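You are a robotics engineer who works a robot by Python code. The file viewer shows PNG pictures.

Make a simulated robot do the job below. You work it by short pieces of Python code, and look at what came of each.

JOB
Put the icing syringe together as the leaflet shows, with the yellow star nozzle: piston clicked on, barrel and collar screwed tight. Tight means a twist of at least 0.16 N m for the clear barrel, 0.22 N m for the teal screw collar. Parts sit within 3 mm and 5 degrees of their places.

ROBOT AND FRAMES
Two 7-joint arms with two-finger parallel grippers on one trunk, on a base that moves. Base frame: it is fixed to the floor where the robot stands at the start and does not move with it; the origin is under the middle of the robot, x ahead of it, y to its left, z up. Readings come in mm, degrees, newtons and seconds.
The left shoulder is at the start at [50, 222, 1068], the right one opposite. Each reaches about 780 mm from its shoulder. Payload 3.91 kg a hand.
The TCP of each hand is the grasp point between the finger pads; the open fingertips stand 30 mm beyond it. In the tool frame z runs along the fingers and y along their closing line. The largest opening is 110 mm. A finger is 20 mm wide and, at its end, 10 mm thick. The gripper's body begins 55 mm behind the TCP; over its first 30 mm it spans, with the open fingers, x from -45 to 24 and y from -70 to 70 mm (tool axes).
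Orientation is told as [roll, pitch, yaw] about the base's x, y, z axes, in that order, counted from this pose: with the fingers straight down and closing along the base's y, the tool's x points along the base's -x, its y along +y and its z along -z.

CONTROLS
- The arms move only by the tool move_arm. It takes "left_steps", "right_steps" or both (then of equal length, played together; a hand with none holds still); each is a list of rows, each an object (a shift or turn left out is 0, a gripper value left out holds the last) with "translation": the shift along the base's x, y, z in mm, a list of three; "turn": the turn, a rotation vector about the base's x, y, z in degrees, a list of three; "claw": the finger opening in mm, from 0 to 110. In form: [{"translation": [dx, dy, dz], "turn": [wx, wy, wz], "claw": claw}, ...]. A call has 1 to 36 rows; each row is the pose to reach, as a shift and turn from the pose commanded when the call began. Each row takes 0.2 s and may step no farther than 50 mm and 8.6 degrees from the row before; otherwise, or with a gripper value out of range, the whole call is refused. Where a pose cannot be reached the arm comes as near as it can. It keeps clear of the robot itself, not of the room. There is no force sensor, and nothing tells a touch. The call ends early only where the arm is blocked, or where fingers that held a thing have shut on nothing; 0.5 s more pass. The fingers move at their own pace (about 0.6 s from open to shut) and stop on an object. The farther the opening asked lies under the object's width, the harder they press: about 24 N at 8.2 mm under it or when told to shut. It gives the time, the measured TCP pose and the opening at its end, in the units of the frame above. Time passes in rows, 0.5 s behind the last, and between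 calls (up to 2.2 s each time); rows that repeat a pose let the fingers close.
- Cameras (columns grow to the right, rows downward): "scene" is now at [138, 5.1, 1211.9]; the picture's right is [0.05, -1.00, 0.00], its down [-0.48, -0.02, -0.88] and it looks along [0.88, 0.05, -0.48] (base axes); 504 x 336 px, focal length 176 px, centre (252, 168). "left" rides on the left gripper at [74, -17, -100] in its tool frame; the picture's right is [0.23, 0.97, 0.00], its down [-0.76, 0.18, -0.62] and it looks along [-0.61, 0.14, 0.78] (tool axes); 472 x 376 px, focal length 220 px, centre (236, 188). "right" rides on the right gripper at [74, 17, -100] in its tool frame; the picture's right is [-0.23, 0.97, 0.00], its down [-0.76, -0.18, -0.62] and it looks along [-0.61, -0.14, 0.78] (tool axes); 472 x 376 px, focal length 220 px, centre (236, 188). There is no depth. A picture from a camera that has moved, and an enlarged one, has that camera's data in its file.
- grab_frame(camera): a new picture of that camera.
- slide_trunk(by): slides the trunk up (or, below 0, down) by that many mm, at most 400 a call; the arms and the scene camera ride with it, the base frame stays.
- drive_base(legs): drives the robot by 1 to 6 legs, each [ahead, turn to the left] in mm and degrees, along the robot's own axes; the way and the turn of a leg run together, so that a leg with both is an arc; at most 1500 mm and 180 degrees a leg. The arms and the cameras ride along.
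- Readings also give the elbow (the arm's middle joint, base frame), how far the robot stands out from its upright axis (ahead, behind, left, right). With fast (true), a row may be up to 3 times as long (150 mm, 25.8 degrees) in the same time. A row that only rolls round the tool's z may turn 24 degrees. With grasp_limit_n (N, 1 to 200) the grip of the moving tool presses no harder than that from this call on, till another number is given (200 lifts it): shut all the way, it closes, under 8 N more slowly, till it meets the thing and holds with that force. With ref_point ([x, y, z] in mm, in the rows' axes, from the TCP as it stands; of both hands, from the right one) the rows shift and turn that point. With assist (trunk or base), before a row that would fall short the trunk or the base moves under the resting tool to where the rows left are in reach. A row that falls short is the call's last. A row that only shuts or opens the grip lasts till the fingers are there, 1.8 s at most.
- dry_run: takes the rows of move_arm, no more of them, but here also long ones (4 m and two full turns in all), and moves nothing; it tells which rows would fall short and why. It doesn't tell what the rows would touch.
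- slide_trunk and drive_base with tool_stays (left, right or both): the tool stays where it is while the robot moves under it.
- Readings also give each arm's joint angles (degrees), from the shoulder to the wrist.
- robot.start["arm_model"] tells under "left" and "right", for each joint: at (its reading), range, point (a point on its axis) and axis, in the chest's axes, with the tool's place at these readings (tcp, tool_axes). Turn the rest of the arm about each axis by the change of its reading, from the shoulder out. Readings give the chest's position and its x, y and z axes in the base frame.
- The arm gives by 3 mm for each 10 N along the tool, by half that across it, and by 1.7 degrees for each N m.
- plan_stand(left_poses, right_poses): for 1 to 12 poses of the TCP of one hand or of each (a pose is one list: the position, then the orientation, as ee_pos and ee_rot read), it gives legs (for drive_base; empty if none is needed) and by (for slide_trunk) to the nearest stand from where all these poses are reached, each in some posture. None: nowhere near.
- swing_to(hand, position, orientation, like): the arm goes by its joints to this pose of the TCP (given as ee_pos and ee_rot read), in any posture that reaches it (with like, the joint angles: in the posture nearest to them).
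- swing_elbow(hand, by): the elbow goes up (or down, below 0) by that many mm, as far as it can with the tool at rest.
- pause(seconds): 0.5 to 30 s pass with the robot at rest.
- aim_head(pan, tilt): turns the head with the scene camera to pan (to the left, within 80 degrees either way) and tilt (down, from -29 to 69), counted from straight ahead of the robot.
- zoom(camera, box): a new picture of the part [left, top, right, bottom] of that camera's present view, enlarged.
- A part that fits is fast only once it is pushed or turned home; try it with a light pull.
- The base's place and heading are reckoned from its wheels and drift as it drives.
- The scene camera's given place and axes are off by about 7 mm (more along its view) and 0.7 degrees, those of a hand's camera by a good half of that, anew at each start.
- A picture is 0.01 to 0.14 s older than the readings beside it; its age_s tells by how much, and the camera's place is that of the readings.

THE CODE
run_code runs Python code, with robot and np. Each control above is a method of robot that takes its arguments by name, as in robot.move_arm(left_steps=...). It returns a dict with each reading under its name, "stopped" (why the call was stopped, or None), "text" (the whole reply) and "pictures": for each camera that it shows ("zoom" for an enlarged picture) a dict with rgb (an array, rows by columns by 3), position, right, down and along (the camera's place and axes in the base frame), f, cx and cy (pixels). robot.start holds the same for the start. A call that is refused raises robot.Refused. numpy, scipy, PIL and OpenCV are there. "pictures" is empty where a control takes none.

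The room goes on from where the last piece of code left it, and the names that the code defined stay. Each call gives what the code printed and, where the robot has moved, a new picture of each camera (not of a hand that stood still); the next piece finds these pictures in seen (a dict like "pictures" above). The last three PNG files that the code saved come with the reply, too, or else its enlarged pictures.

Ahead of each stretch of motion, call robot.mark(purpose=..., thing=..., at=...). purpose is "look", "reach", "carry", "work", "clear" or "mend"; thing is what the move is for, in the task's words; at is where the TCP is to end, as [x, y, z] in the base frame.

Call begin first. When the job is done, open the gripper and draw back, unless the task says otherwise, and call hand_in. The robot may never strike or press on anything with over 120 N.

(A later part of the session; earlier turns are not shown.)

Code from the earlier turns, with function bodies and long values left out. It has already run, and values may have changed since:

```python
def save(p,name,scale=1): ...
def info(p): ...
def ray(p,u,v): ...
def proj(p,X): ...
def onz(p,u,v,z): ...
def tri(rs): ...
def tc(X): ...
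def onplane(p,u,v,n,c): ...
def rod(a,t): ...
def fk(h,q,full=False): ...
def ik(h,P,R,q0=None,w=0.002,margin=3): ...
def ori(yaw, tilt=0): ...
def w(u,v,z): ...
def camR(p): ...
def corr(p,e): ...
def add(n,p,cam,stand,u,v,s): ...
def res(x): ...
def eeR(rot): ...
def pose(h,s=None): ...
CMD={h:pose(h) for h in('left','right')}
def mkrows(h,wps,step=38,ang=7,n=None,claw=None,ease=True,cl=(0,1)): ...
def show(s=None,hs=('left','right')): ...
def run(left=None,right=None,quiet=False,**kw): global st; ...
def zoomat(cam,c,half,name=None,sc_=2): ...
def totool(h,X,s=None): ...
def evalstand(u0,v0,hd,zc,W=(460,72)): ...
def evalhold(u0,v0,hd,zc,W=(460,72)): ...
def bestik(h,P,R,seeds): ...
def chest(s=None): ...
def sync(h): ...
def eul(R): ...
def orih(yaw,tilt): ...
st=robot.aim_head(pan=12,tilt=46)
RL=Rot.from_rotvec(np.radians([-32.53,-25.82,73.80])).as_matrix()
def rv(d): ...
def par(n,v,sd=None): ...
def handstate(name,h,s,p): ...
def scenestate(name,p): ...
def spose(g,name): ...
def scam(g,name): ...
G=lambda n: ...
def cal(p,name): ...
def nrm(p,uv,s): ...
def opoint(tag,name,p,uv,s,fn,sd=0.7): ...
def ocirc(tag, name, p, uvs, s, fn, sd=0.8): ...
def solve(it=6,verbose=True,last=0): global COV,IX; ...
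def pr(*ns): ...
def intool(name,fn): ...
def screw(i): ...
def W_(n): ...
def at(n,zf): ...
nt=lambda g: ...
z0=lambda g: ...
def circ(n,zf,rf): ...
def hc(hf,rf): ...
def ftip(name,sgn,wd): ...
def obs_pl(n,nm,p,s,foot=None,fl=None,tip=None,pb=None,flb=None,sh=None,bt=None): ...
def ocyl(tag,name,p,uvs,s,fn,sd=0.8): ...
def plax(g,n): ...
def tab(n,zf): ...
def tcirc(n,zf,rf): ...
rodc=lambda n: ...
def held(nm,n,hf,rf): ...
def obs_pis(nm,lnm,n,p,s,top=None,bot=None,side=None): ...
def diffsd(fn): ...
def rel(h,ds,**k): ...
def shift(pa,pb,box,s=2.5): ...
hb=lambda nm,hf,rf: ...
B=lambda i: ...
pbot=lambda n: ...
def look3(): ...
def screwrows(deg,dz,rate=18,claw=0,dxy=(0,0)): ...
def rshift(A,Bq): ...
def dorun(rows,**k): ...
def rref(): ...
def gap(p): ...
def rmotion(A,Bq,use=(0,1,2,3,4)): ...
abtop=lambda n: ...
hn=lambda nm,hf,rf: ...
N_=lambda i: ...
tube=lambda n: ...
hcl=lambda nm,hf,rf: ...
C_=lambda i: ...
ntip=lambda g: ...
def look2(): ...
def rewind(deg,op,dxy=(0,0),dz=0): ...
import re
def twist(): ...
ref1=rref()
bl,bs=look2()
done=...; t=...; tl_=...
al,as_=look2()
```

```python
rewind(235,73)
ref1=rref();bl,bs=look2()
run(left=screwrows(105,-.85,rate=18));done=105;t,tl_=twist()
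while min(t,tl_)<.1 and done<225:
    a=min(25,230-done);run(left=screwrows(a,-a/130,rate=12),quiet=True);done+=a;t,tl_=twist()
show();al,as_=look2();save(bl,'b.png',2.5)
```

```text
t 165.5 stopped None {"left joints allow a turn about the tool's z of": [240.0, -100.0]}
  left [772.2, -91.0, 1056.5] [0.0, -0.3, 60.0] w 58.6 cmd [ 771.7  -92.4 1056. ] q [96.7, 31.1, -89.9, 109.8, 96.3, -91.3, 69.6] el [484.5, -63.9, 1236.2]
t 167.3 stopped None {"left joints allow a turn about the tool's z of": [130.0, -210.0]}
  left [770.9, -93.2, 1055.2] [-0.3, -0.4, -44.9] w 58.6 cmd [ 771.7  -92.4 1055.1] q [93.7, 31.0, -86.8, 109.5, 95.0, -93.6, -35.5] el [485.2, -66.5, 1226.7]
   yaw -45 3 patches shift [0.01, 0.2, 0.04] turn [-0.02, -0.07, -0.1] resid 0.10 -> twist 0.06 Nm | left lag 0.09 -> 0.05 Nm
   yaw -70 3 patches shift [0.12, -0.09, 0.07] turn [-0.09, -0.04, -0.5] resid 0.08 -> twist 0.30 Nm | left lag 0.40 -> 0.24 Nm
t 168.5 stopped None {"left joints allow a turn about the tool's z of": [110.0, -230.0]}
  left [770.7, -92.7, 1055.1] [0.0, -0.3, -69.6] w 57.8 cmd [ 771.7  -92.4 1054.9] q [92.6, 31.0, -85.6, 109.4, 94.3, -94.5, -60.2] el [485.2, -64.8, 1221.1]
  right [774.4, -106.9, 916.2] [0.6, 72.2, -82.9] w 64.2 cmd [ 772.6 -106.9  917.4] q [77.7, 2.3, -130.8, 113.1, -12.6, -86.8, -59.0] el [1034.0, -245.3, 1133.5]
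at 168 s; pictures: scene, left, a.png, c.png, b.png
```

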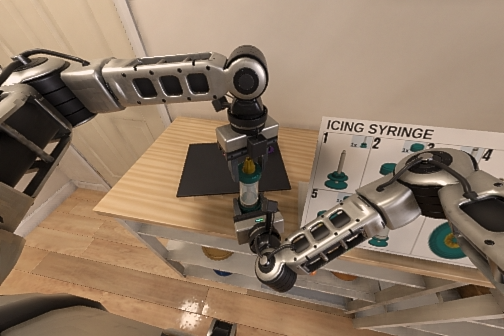

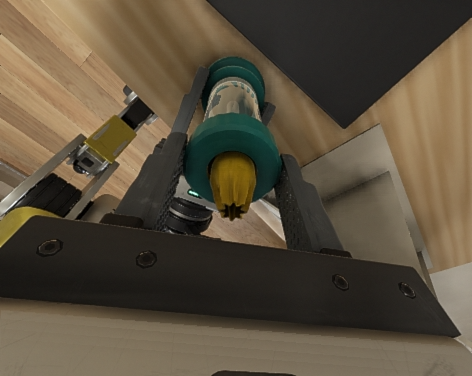

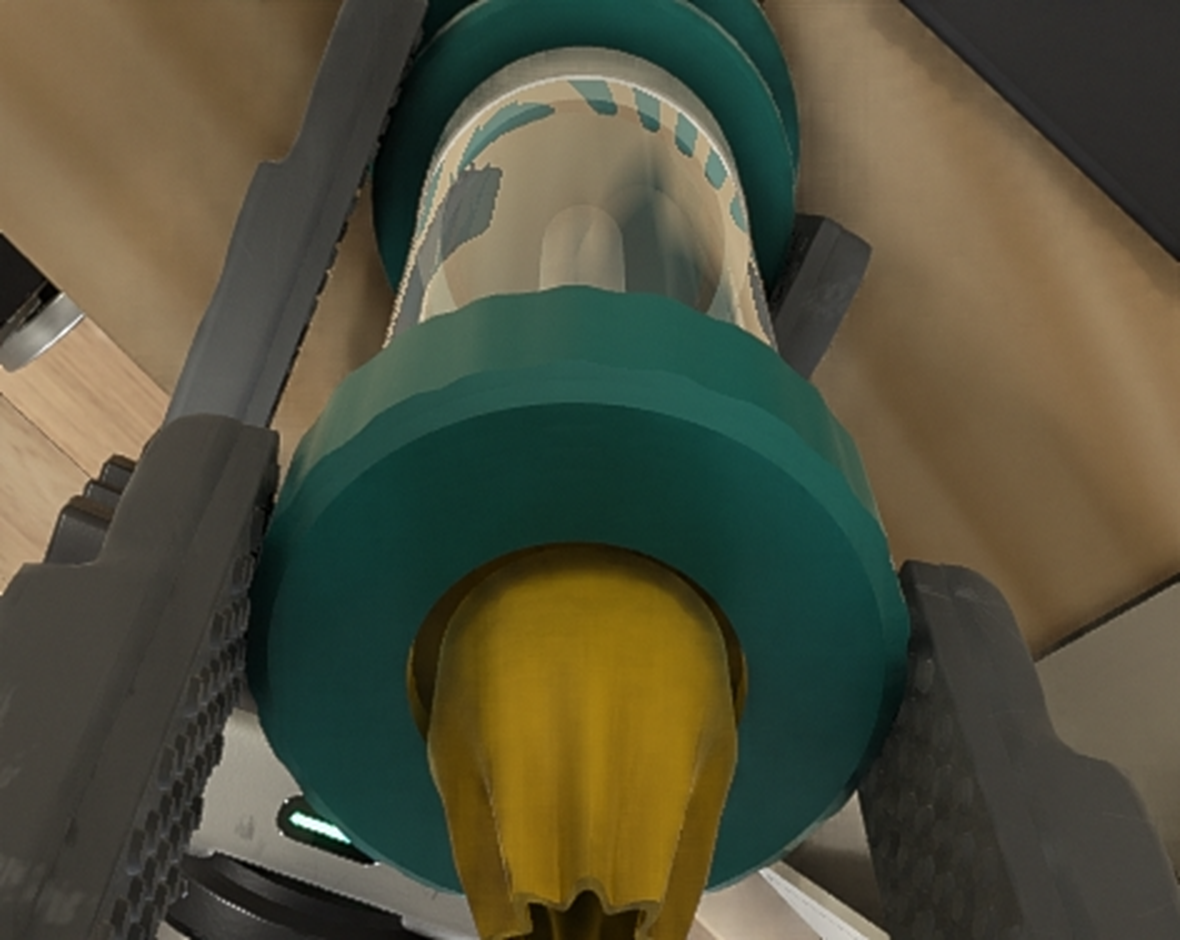

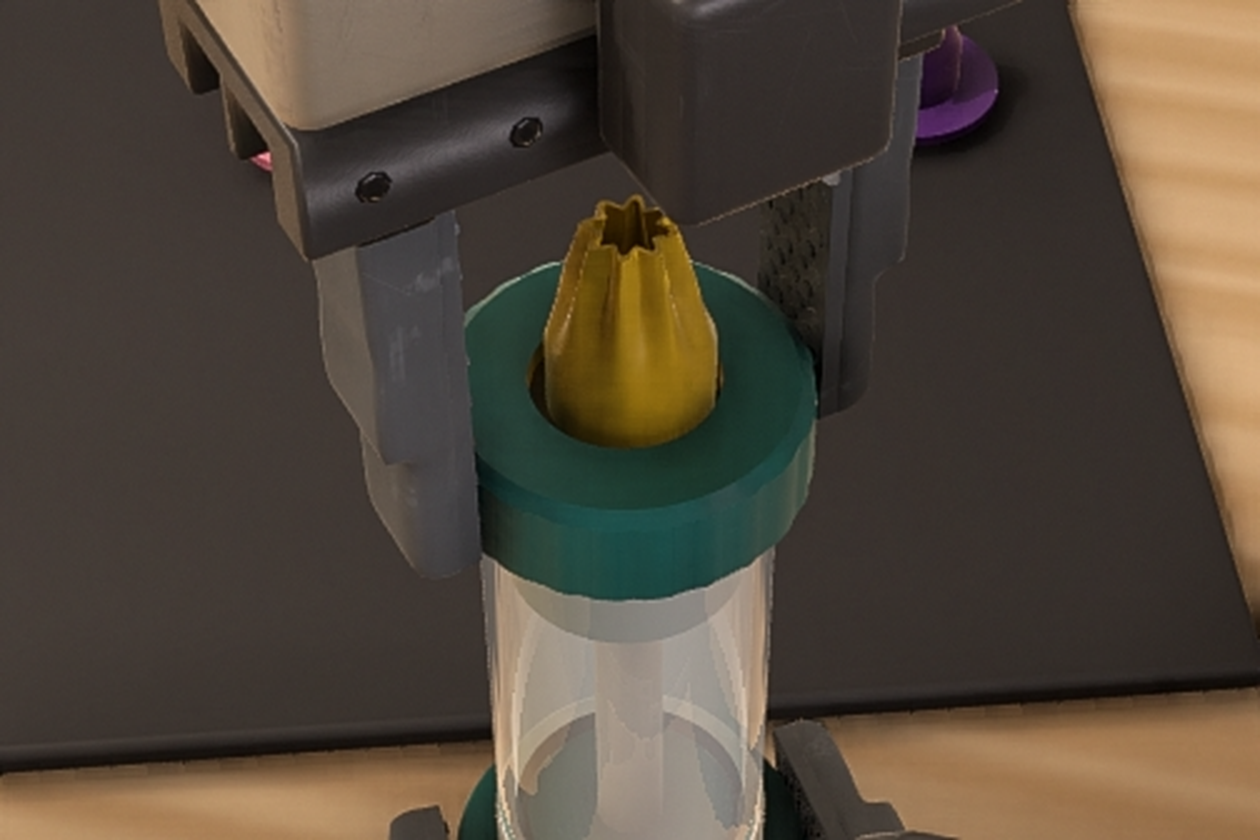

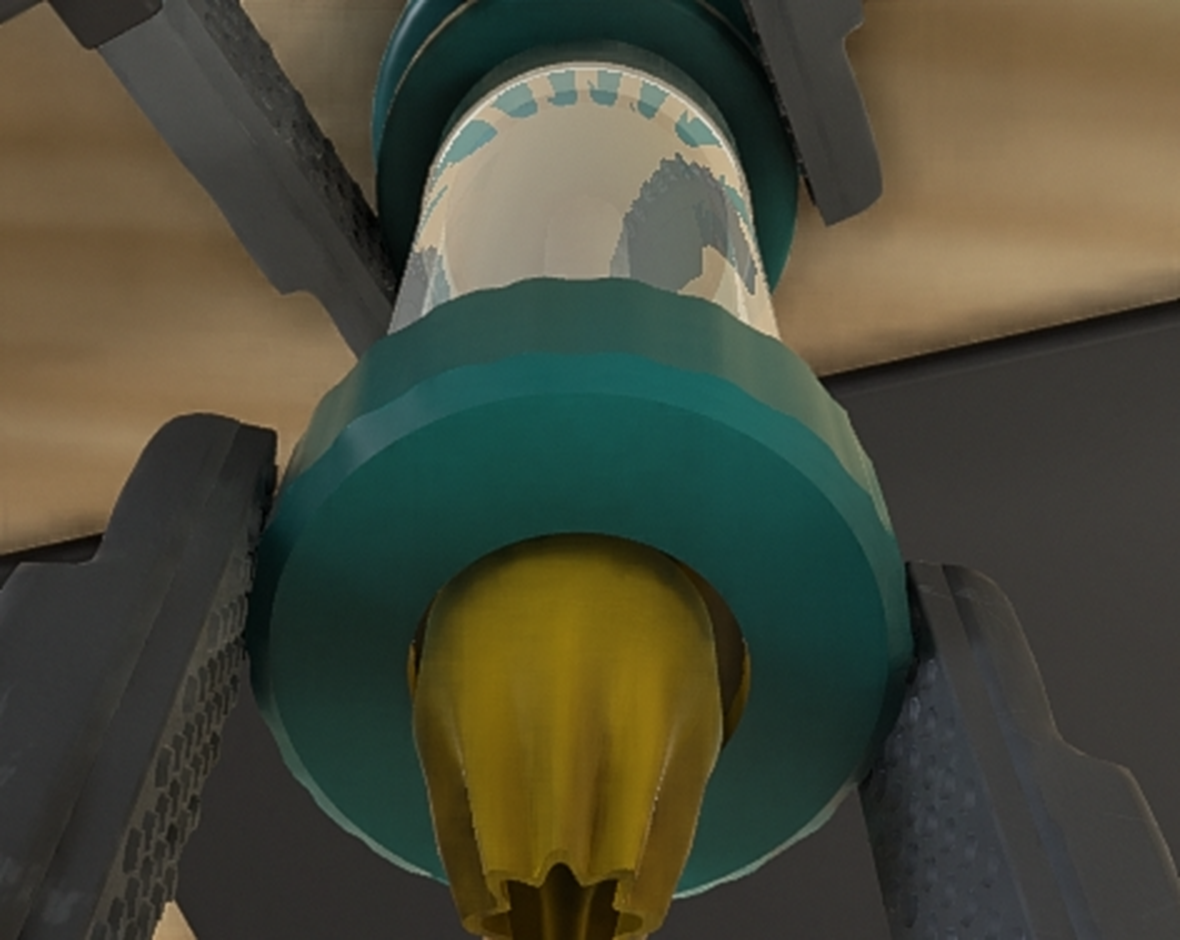

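```python
run(left=screwrows(10,0,rate=5));t,tl_=twist();ref5=rref()
al,as_=look2()
```

```text
t 169.4 stopped None {"left joints allow a turn about the tool's z of": [100.0, -240.0]}
  left [771.5, -90.4, 1055.1] [0.0, -0.2, -79.0] w 57.8 cmd [ 771.7  -92.4 1054.9] q [92.3, 30.9, -85.2, 109.3, 94.0, -94.9, -69.6] el [485.8, -64.9, 1216.6]
   yaw -80 3 patches shift [0.26, 0.05, 0.05] turn [-0.11, -0.16, -0.91] resid 0.40 -> twist 0.53 Nm | left lag 1.00 -> 0.59 Nm
at 169 s; pictures: scene, left, a.png, c.png
```

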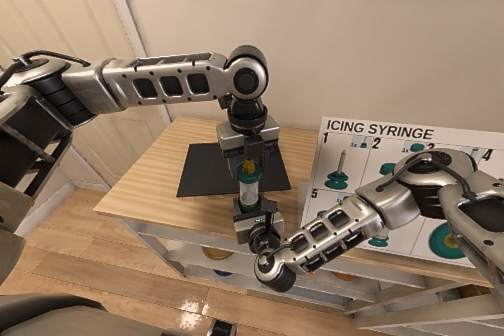

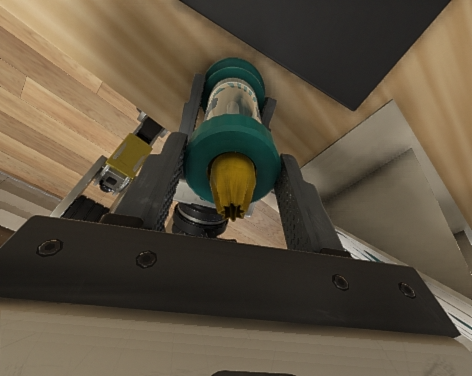

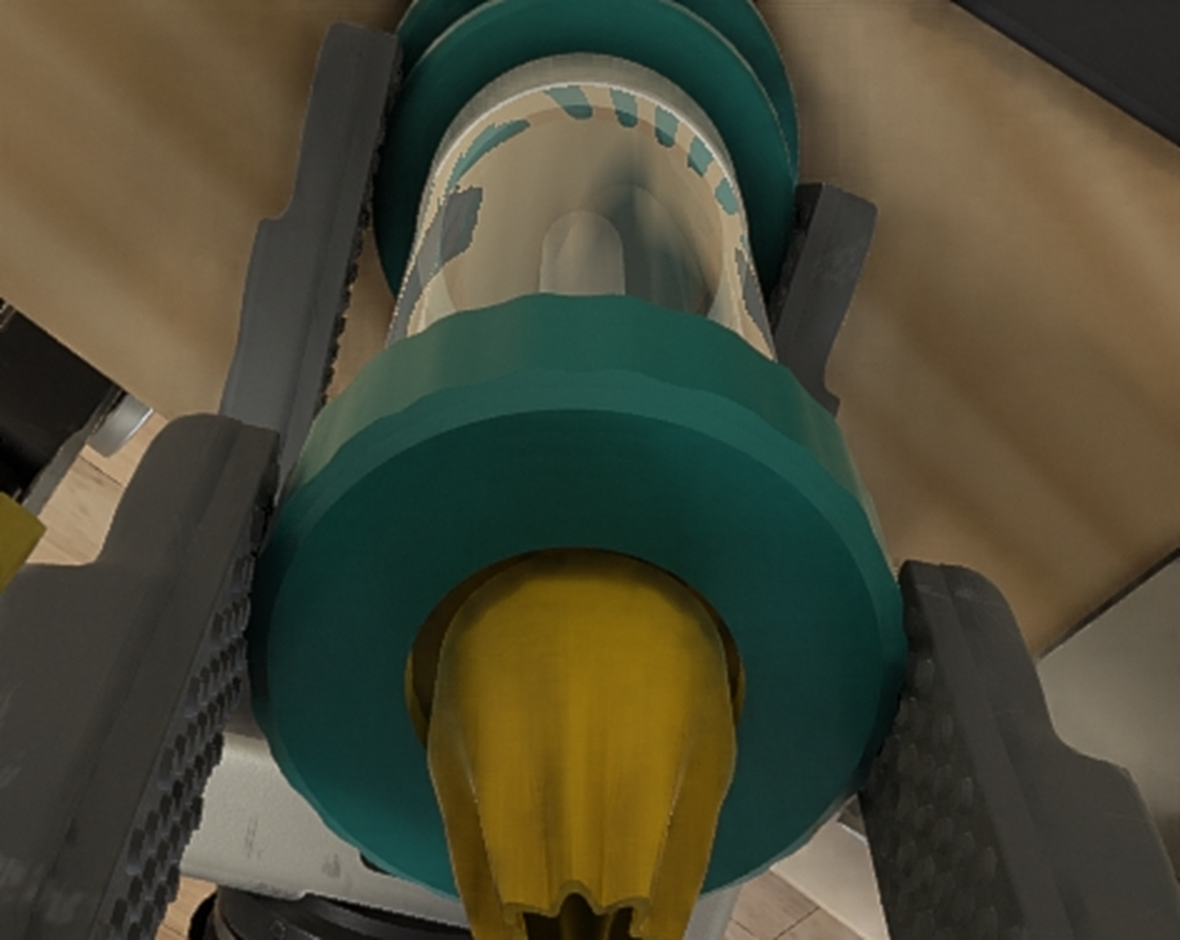

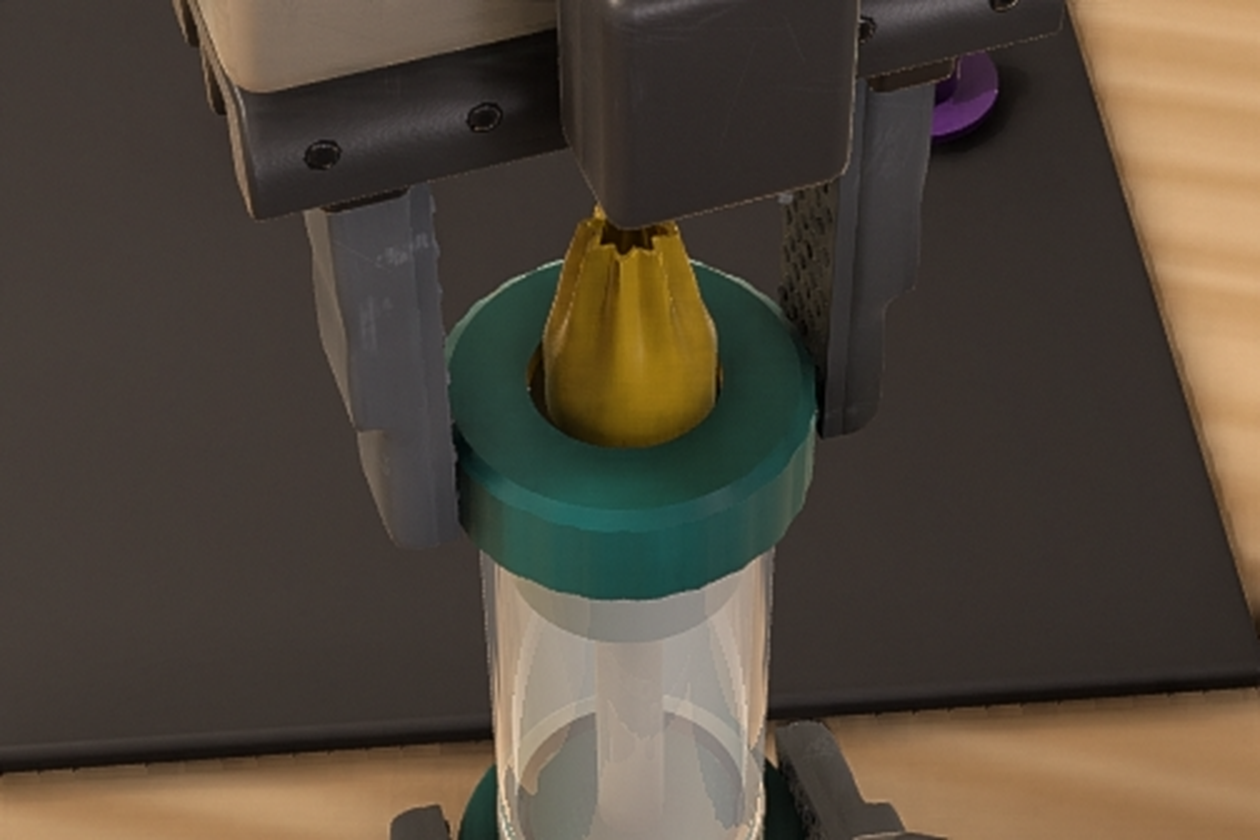

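```python
robot.mark(purpose='clear',thing='teal screw collar',at=[670,-60,1150])
run(left=[{'claw':84}]);print(rmotion(rref(),ref5,(0,1,2,4)))
run(left=mkrows('left',[([768,-91,1122],None),([670,-60,1150],ori(-65))],step=34,claw=84))
tz=CMD['right'][1][:,2];P0=CMD['right'][0]
rr=mkrows('right',[(P0-35*tz,None),(P0-68*tz+[-3,0,22],orih(100,60))],step=20,ang=5,claw=104)
print(len(rr),robot.dry_run(right_steps=rr)['text'])
q=zoomat('scene',(249,188),38,'c.png',2.5);print('gap',gap(zoomat('right',(225,115),115,'b.png',2)))
```

```text
t 170.0 stopped None {"left joints allow a turn about the tool's z of": [100.0, -240.0]}
  left [772.4, -93.7, 1054.6] [-0.1, -0.2, -80.0] w 84.3 cmd [ 771.7  -92.4 1054.9] q [92.3, 30.9, -85.2, 109.6, 94.0, -95.0, -70.4] el [485.8, -64.9, 1216.6]
3 patches shift [0.35, 0.37, 0.27] turn [-0.1, -0.21, -1.08] resid 0.47 -> twist 0.64 Nm
t 171.9 stopped None {"left joints allow a turn about the tool's z of": [100.0, -260.0]}
  left [669.9, -60.5, 1151.4] [0.2, 0.0, -65.3] w 84.3 cmd [ 670.  -60. 1150.] q [106.2, 48.9, -83.0, 111.9, 107.3, -103.3, -68.8] el [391.6, -99.3, 1269.4]
6 every row is in reach
gap 0.03
at 172 s; pictures: scene, left, c.png, b.png
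```

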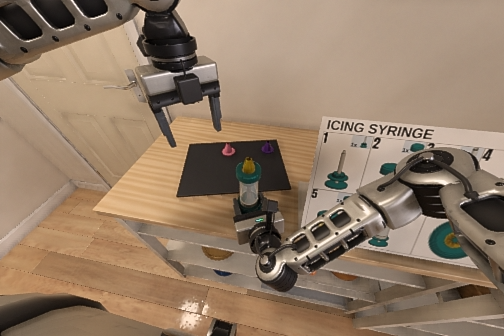

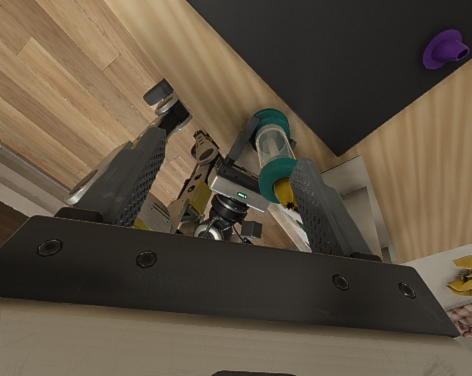

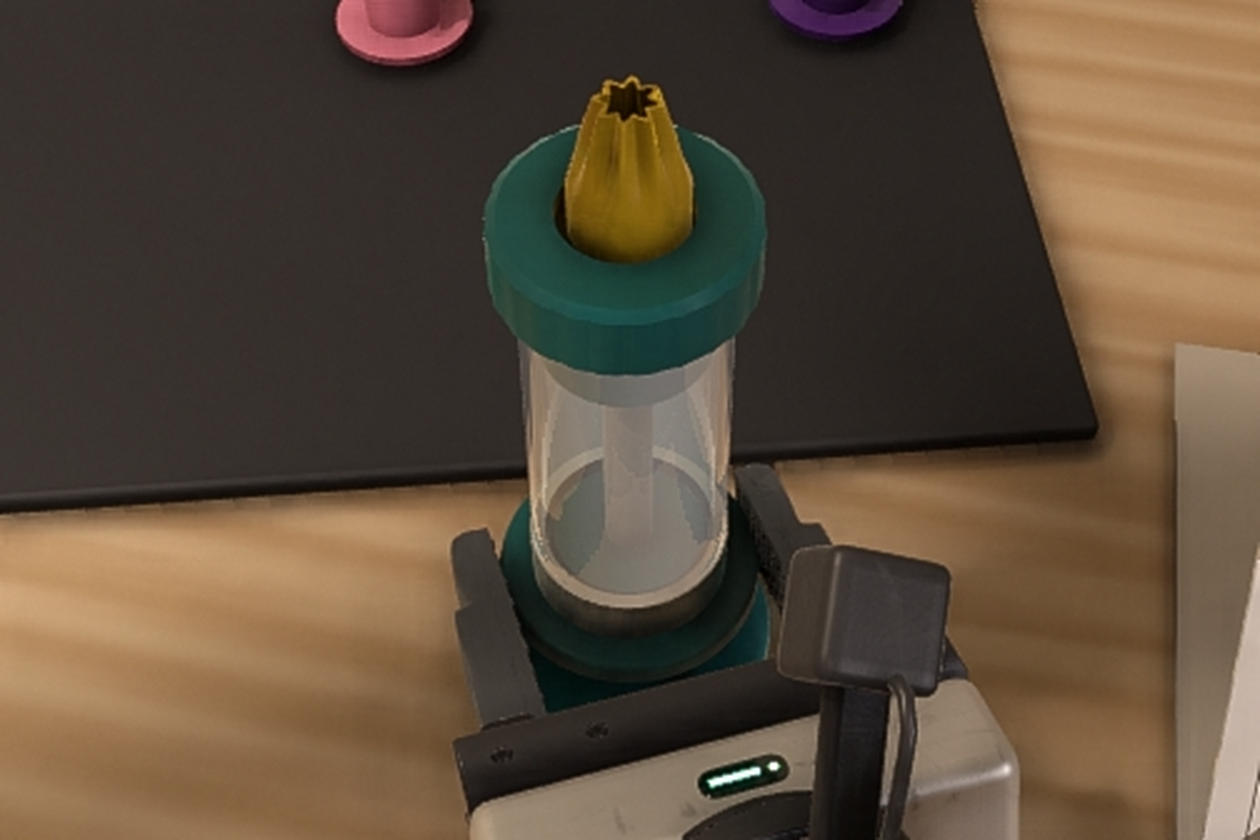

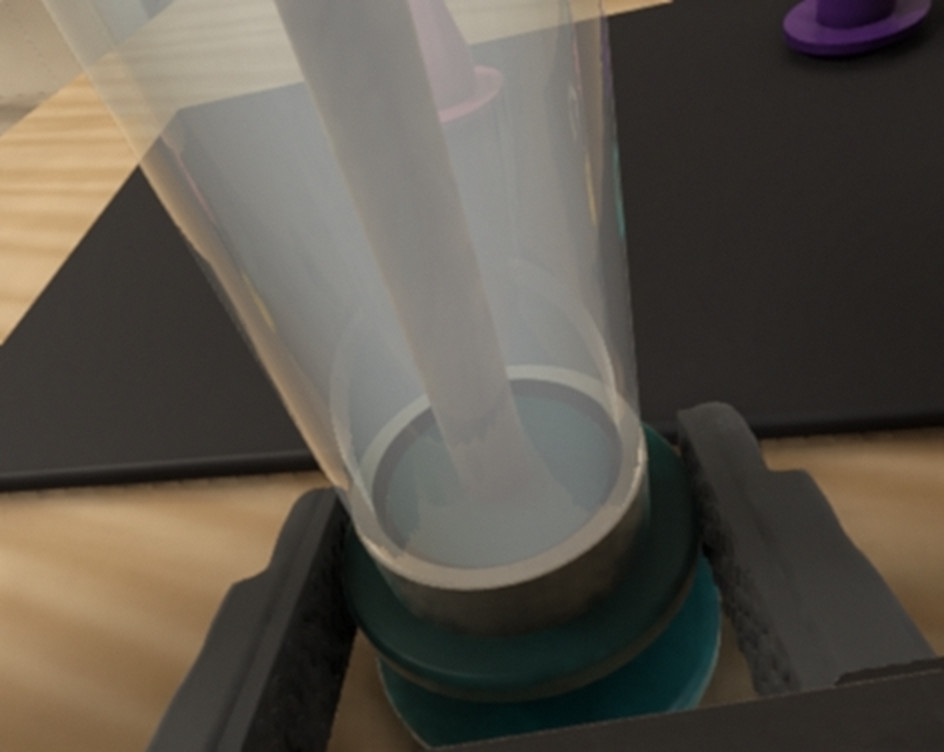

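```python
robot.mark(purpose='clear',thing='icing syringe',at=(P0-68*tz+[-3,0,22]).round().tolist())
run(right=[{'claw':104}]+rr)
q=zoomat('scene',(249,188),48,'c.png',2.5);q=zoomat('left',(275,160),60,'a.png',2)
```

```text
t 173.8 stopped None {"right joints allow a turn about the tool's z of": [210.0, -110.0]}
  right [777.2, -171.0, 961.1] [0.2, 60.1, -79.4] w 104.4 cmd [ 777.5 -171.1  960.4] q [81.5, 9.4, -122.4, 132.9, 1.1, -89.4, -70.0] el [1068.3, -258.9, 1150.7]
at 174 s; pictures: scene, right, c.png, a.png
```

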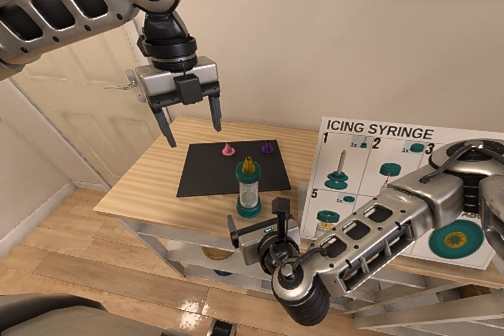

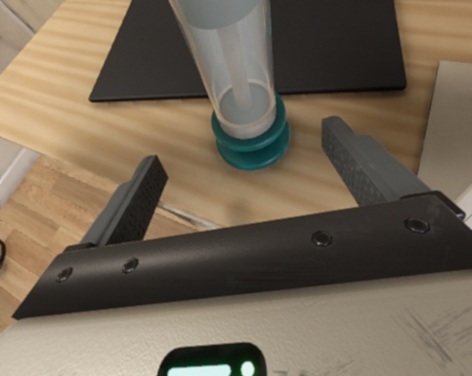

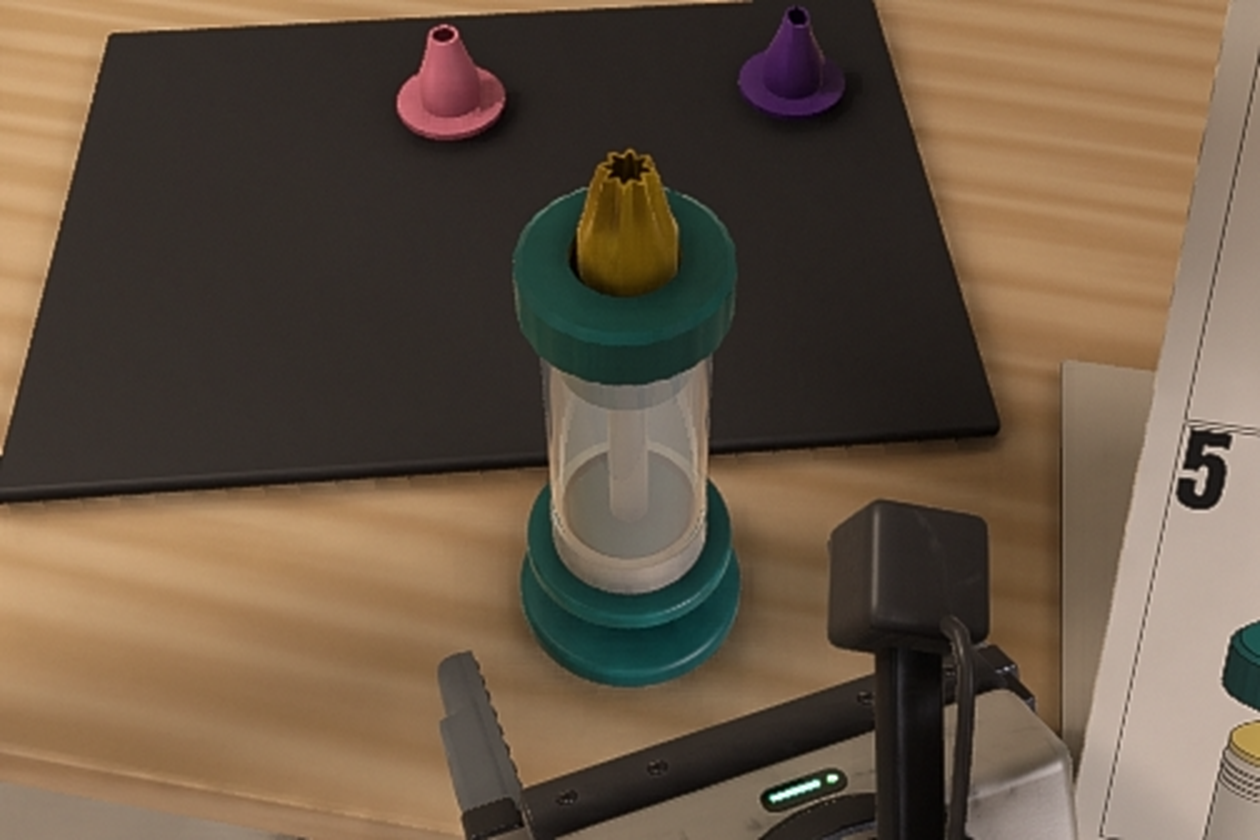

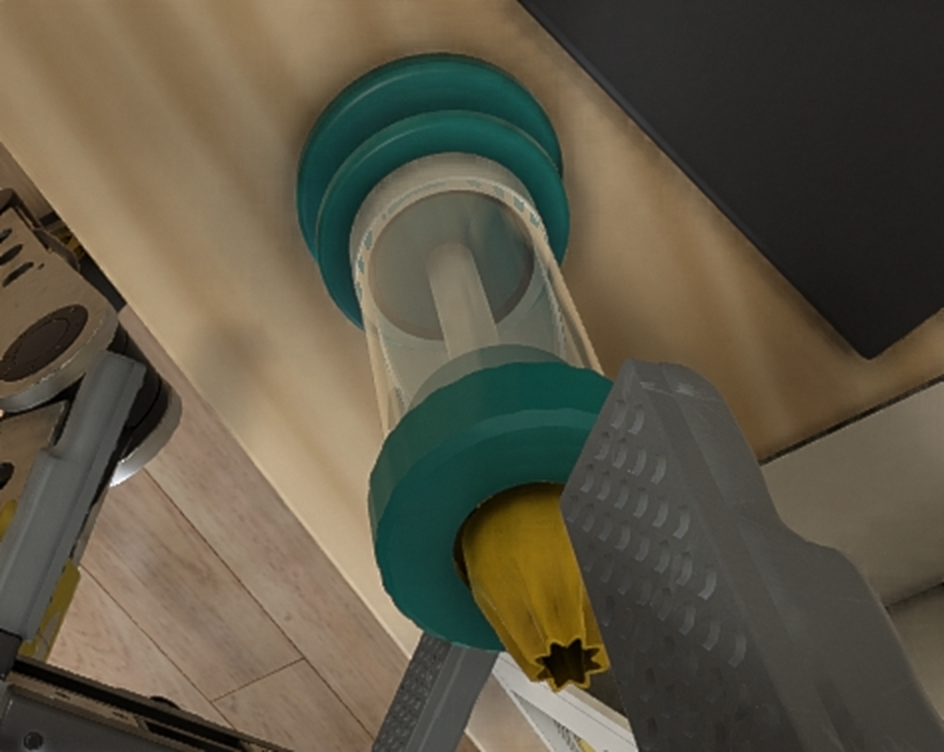

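Request:
hand_in()

```text
Handed in.
```

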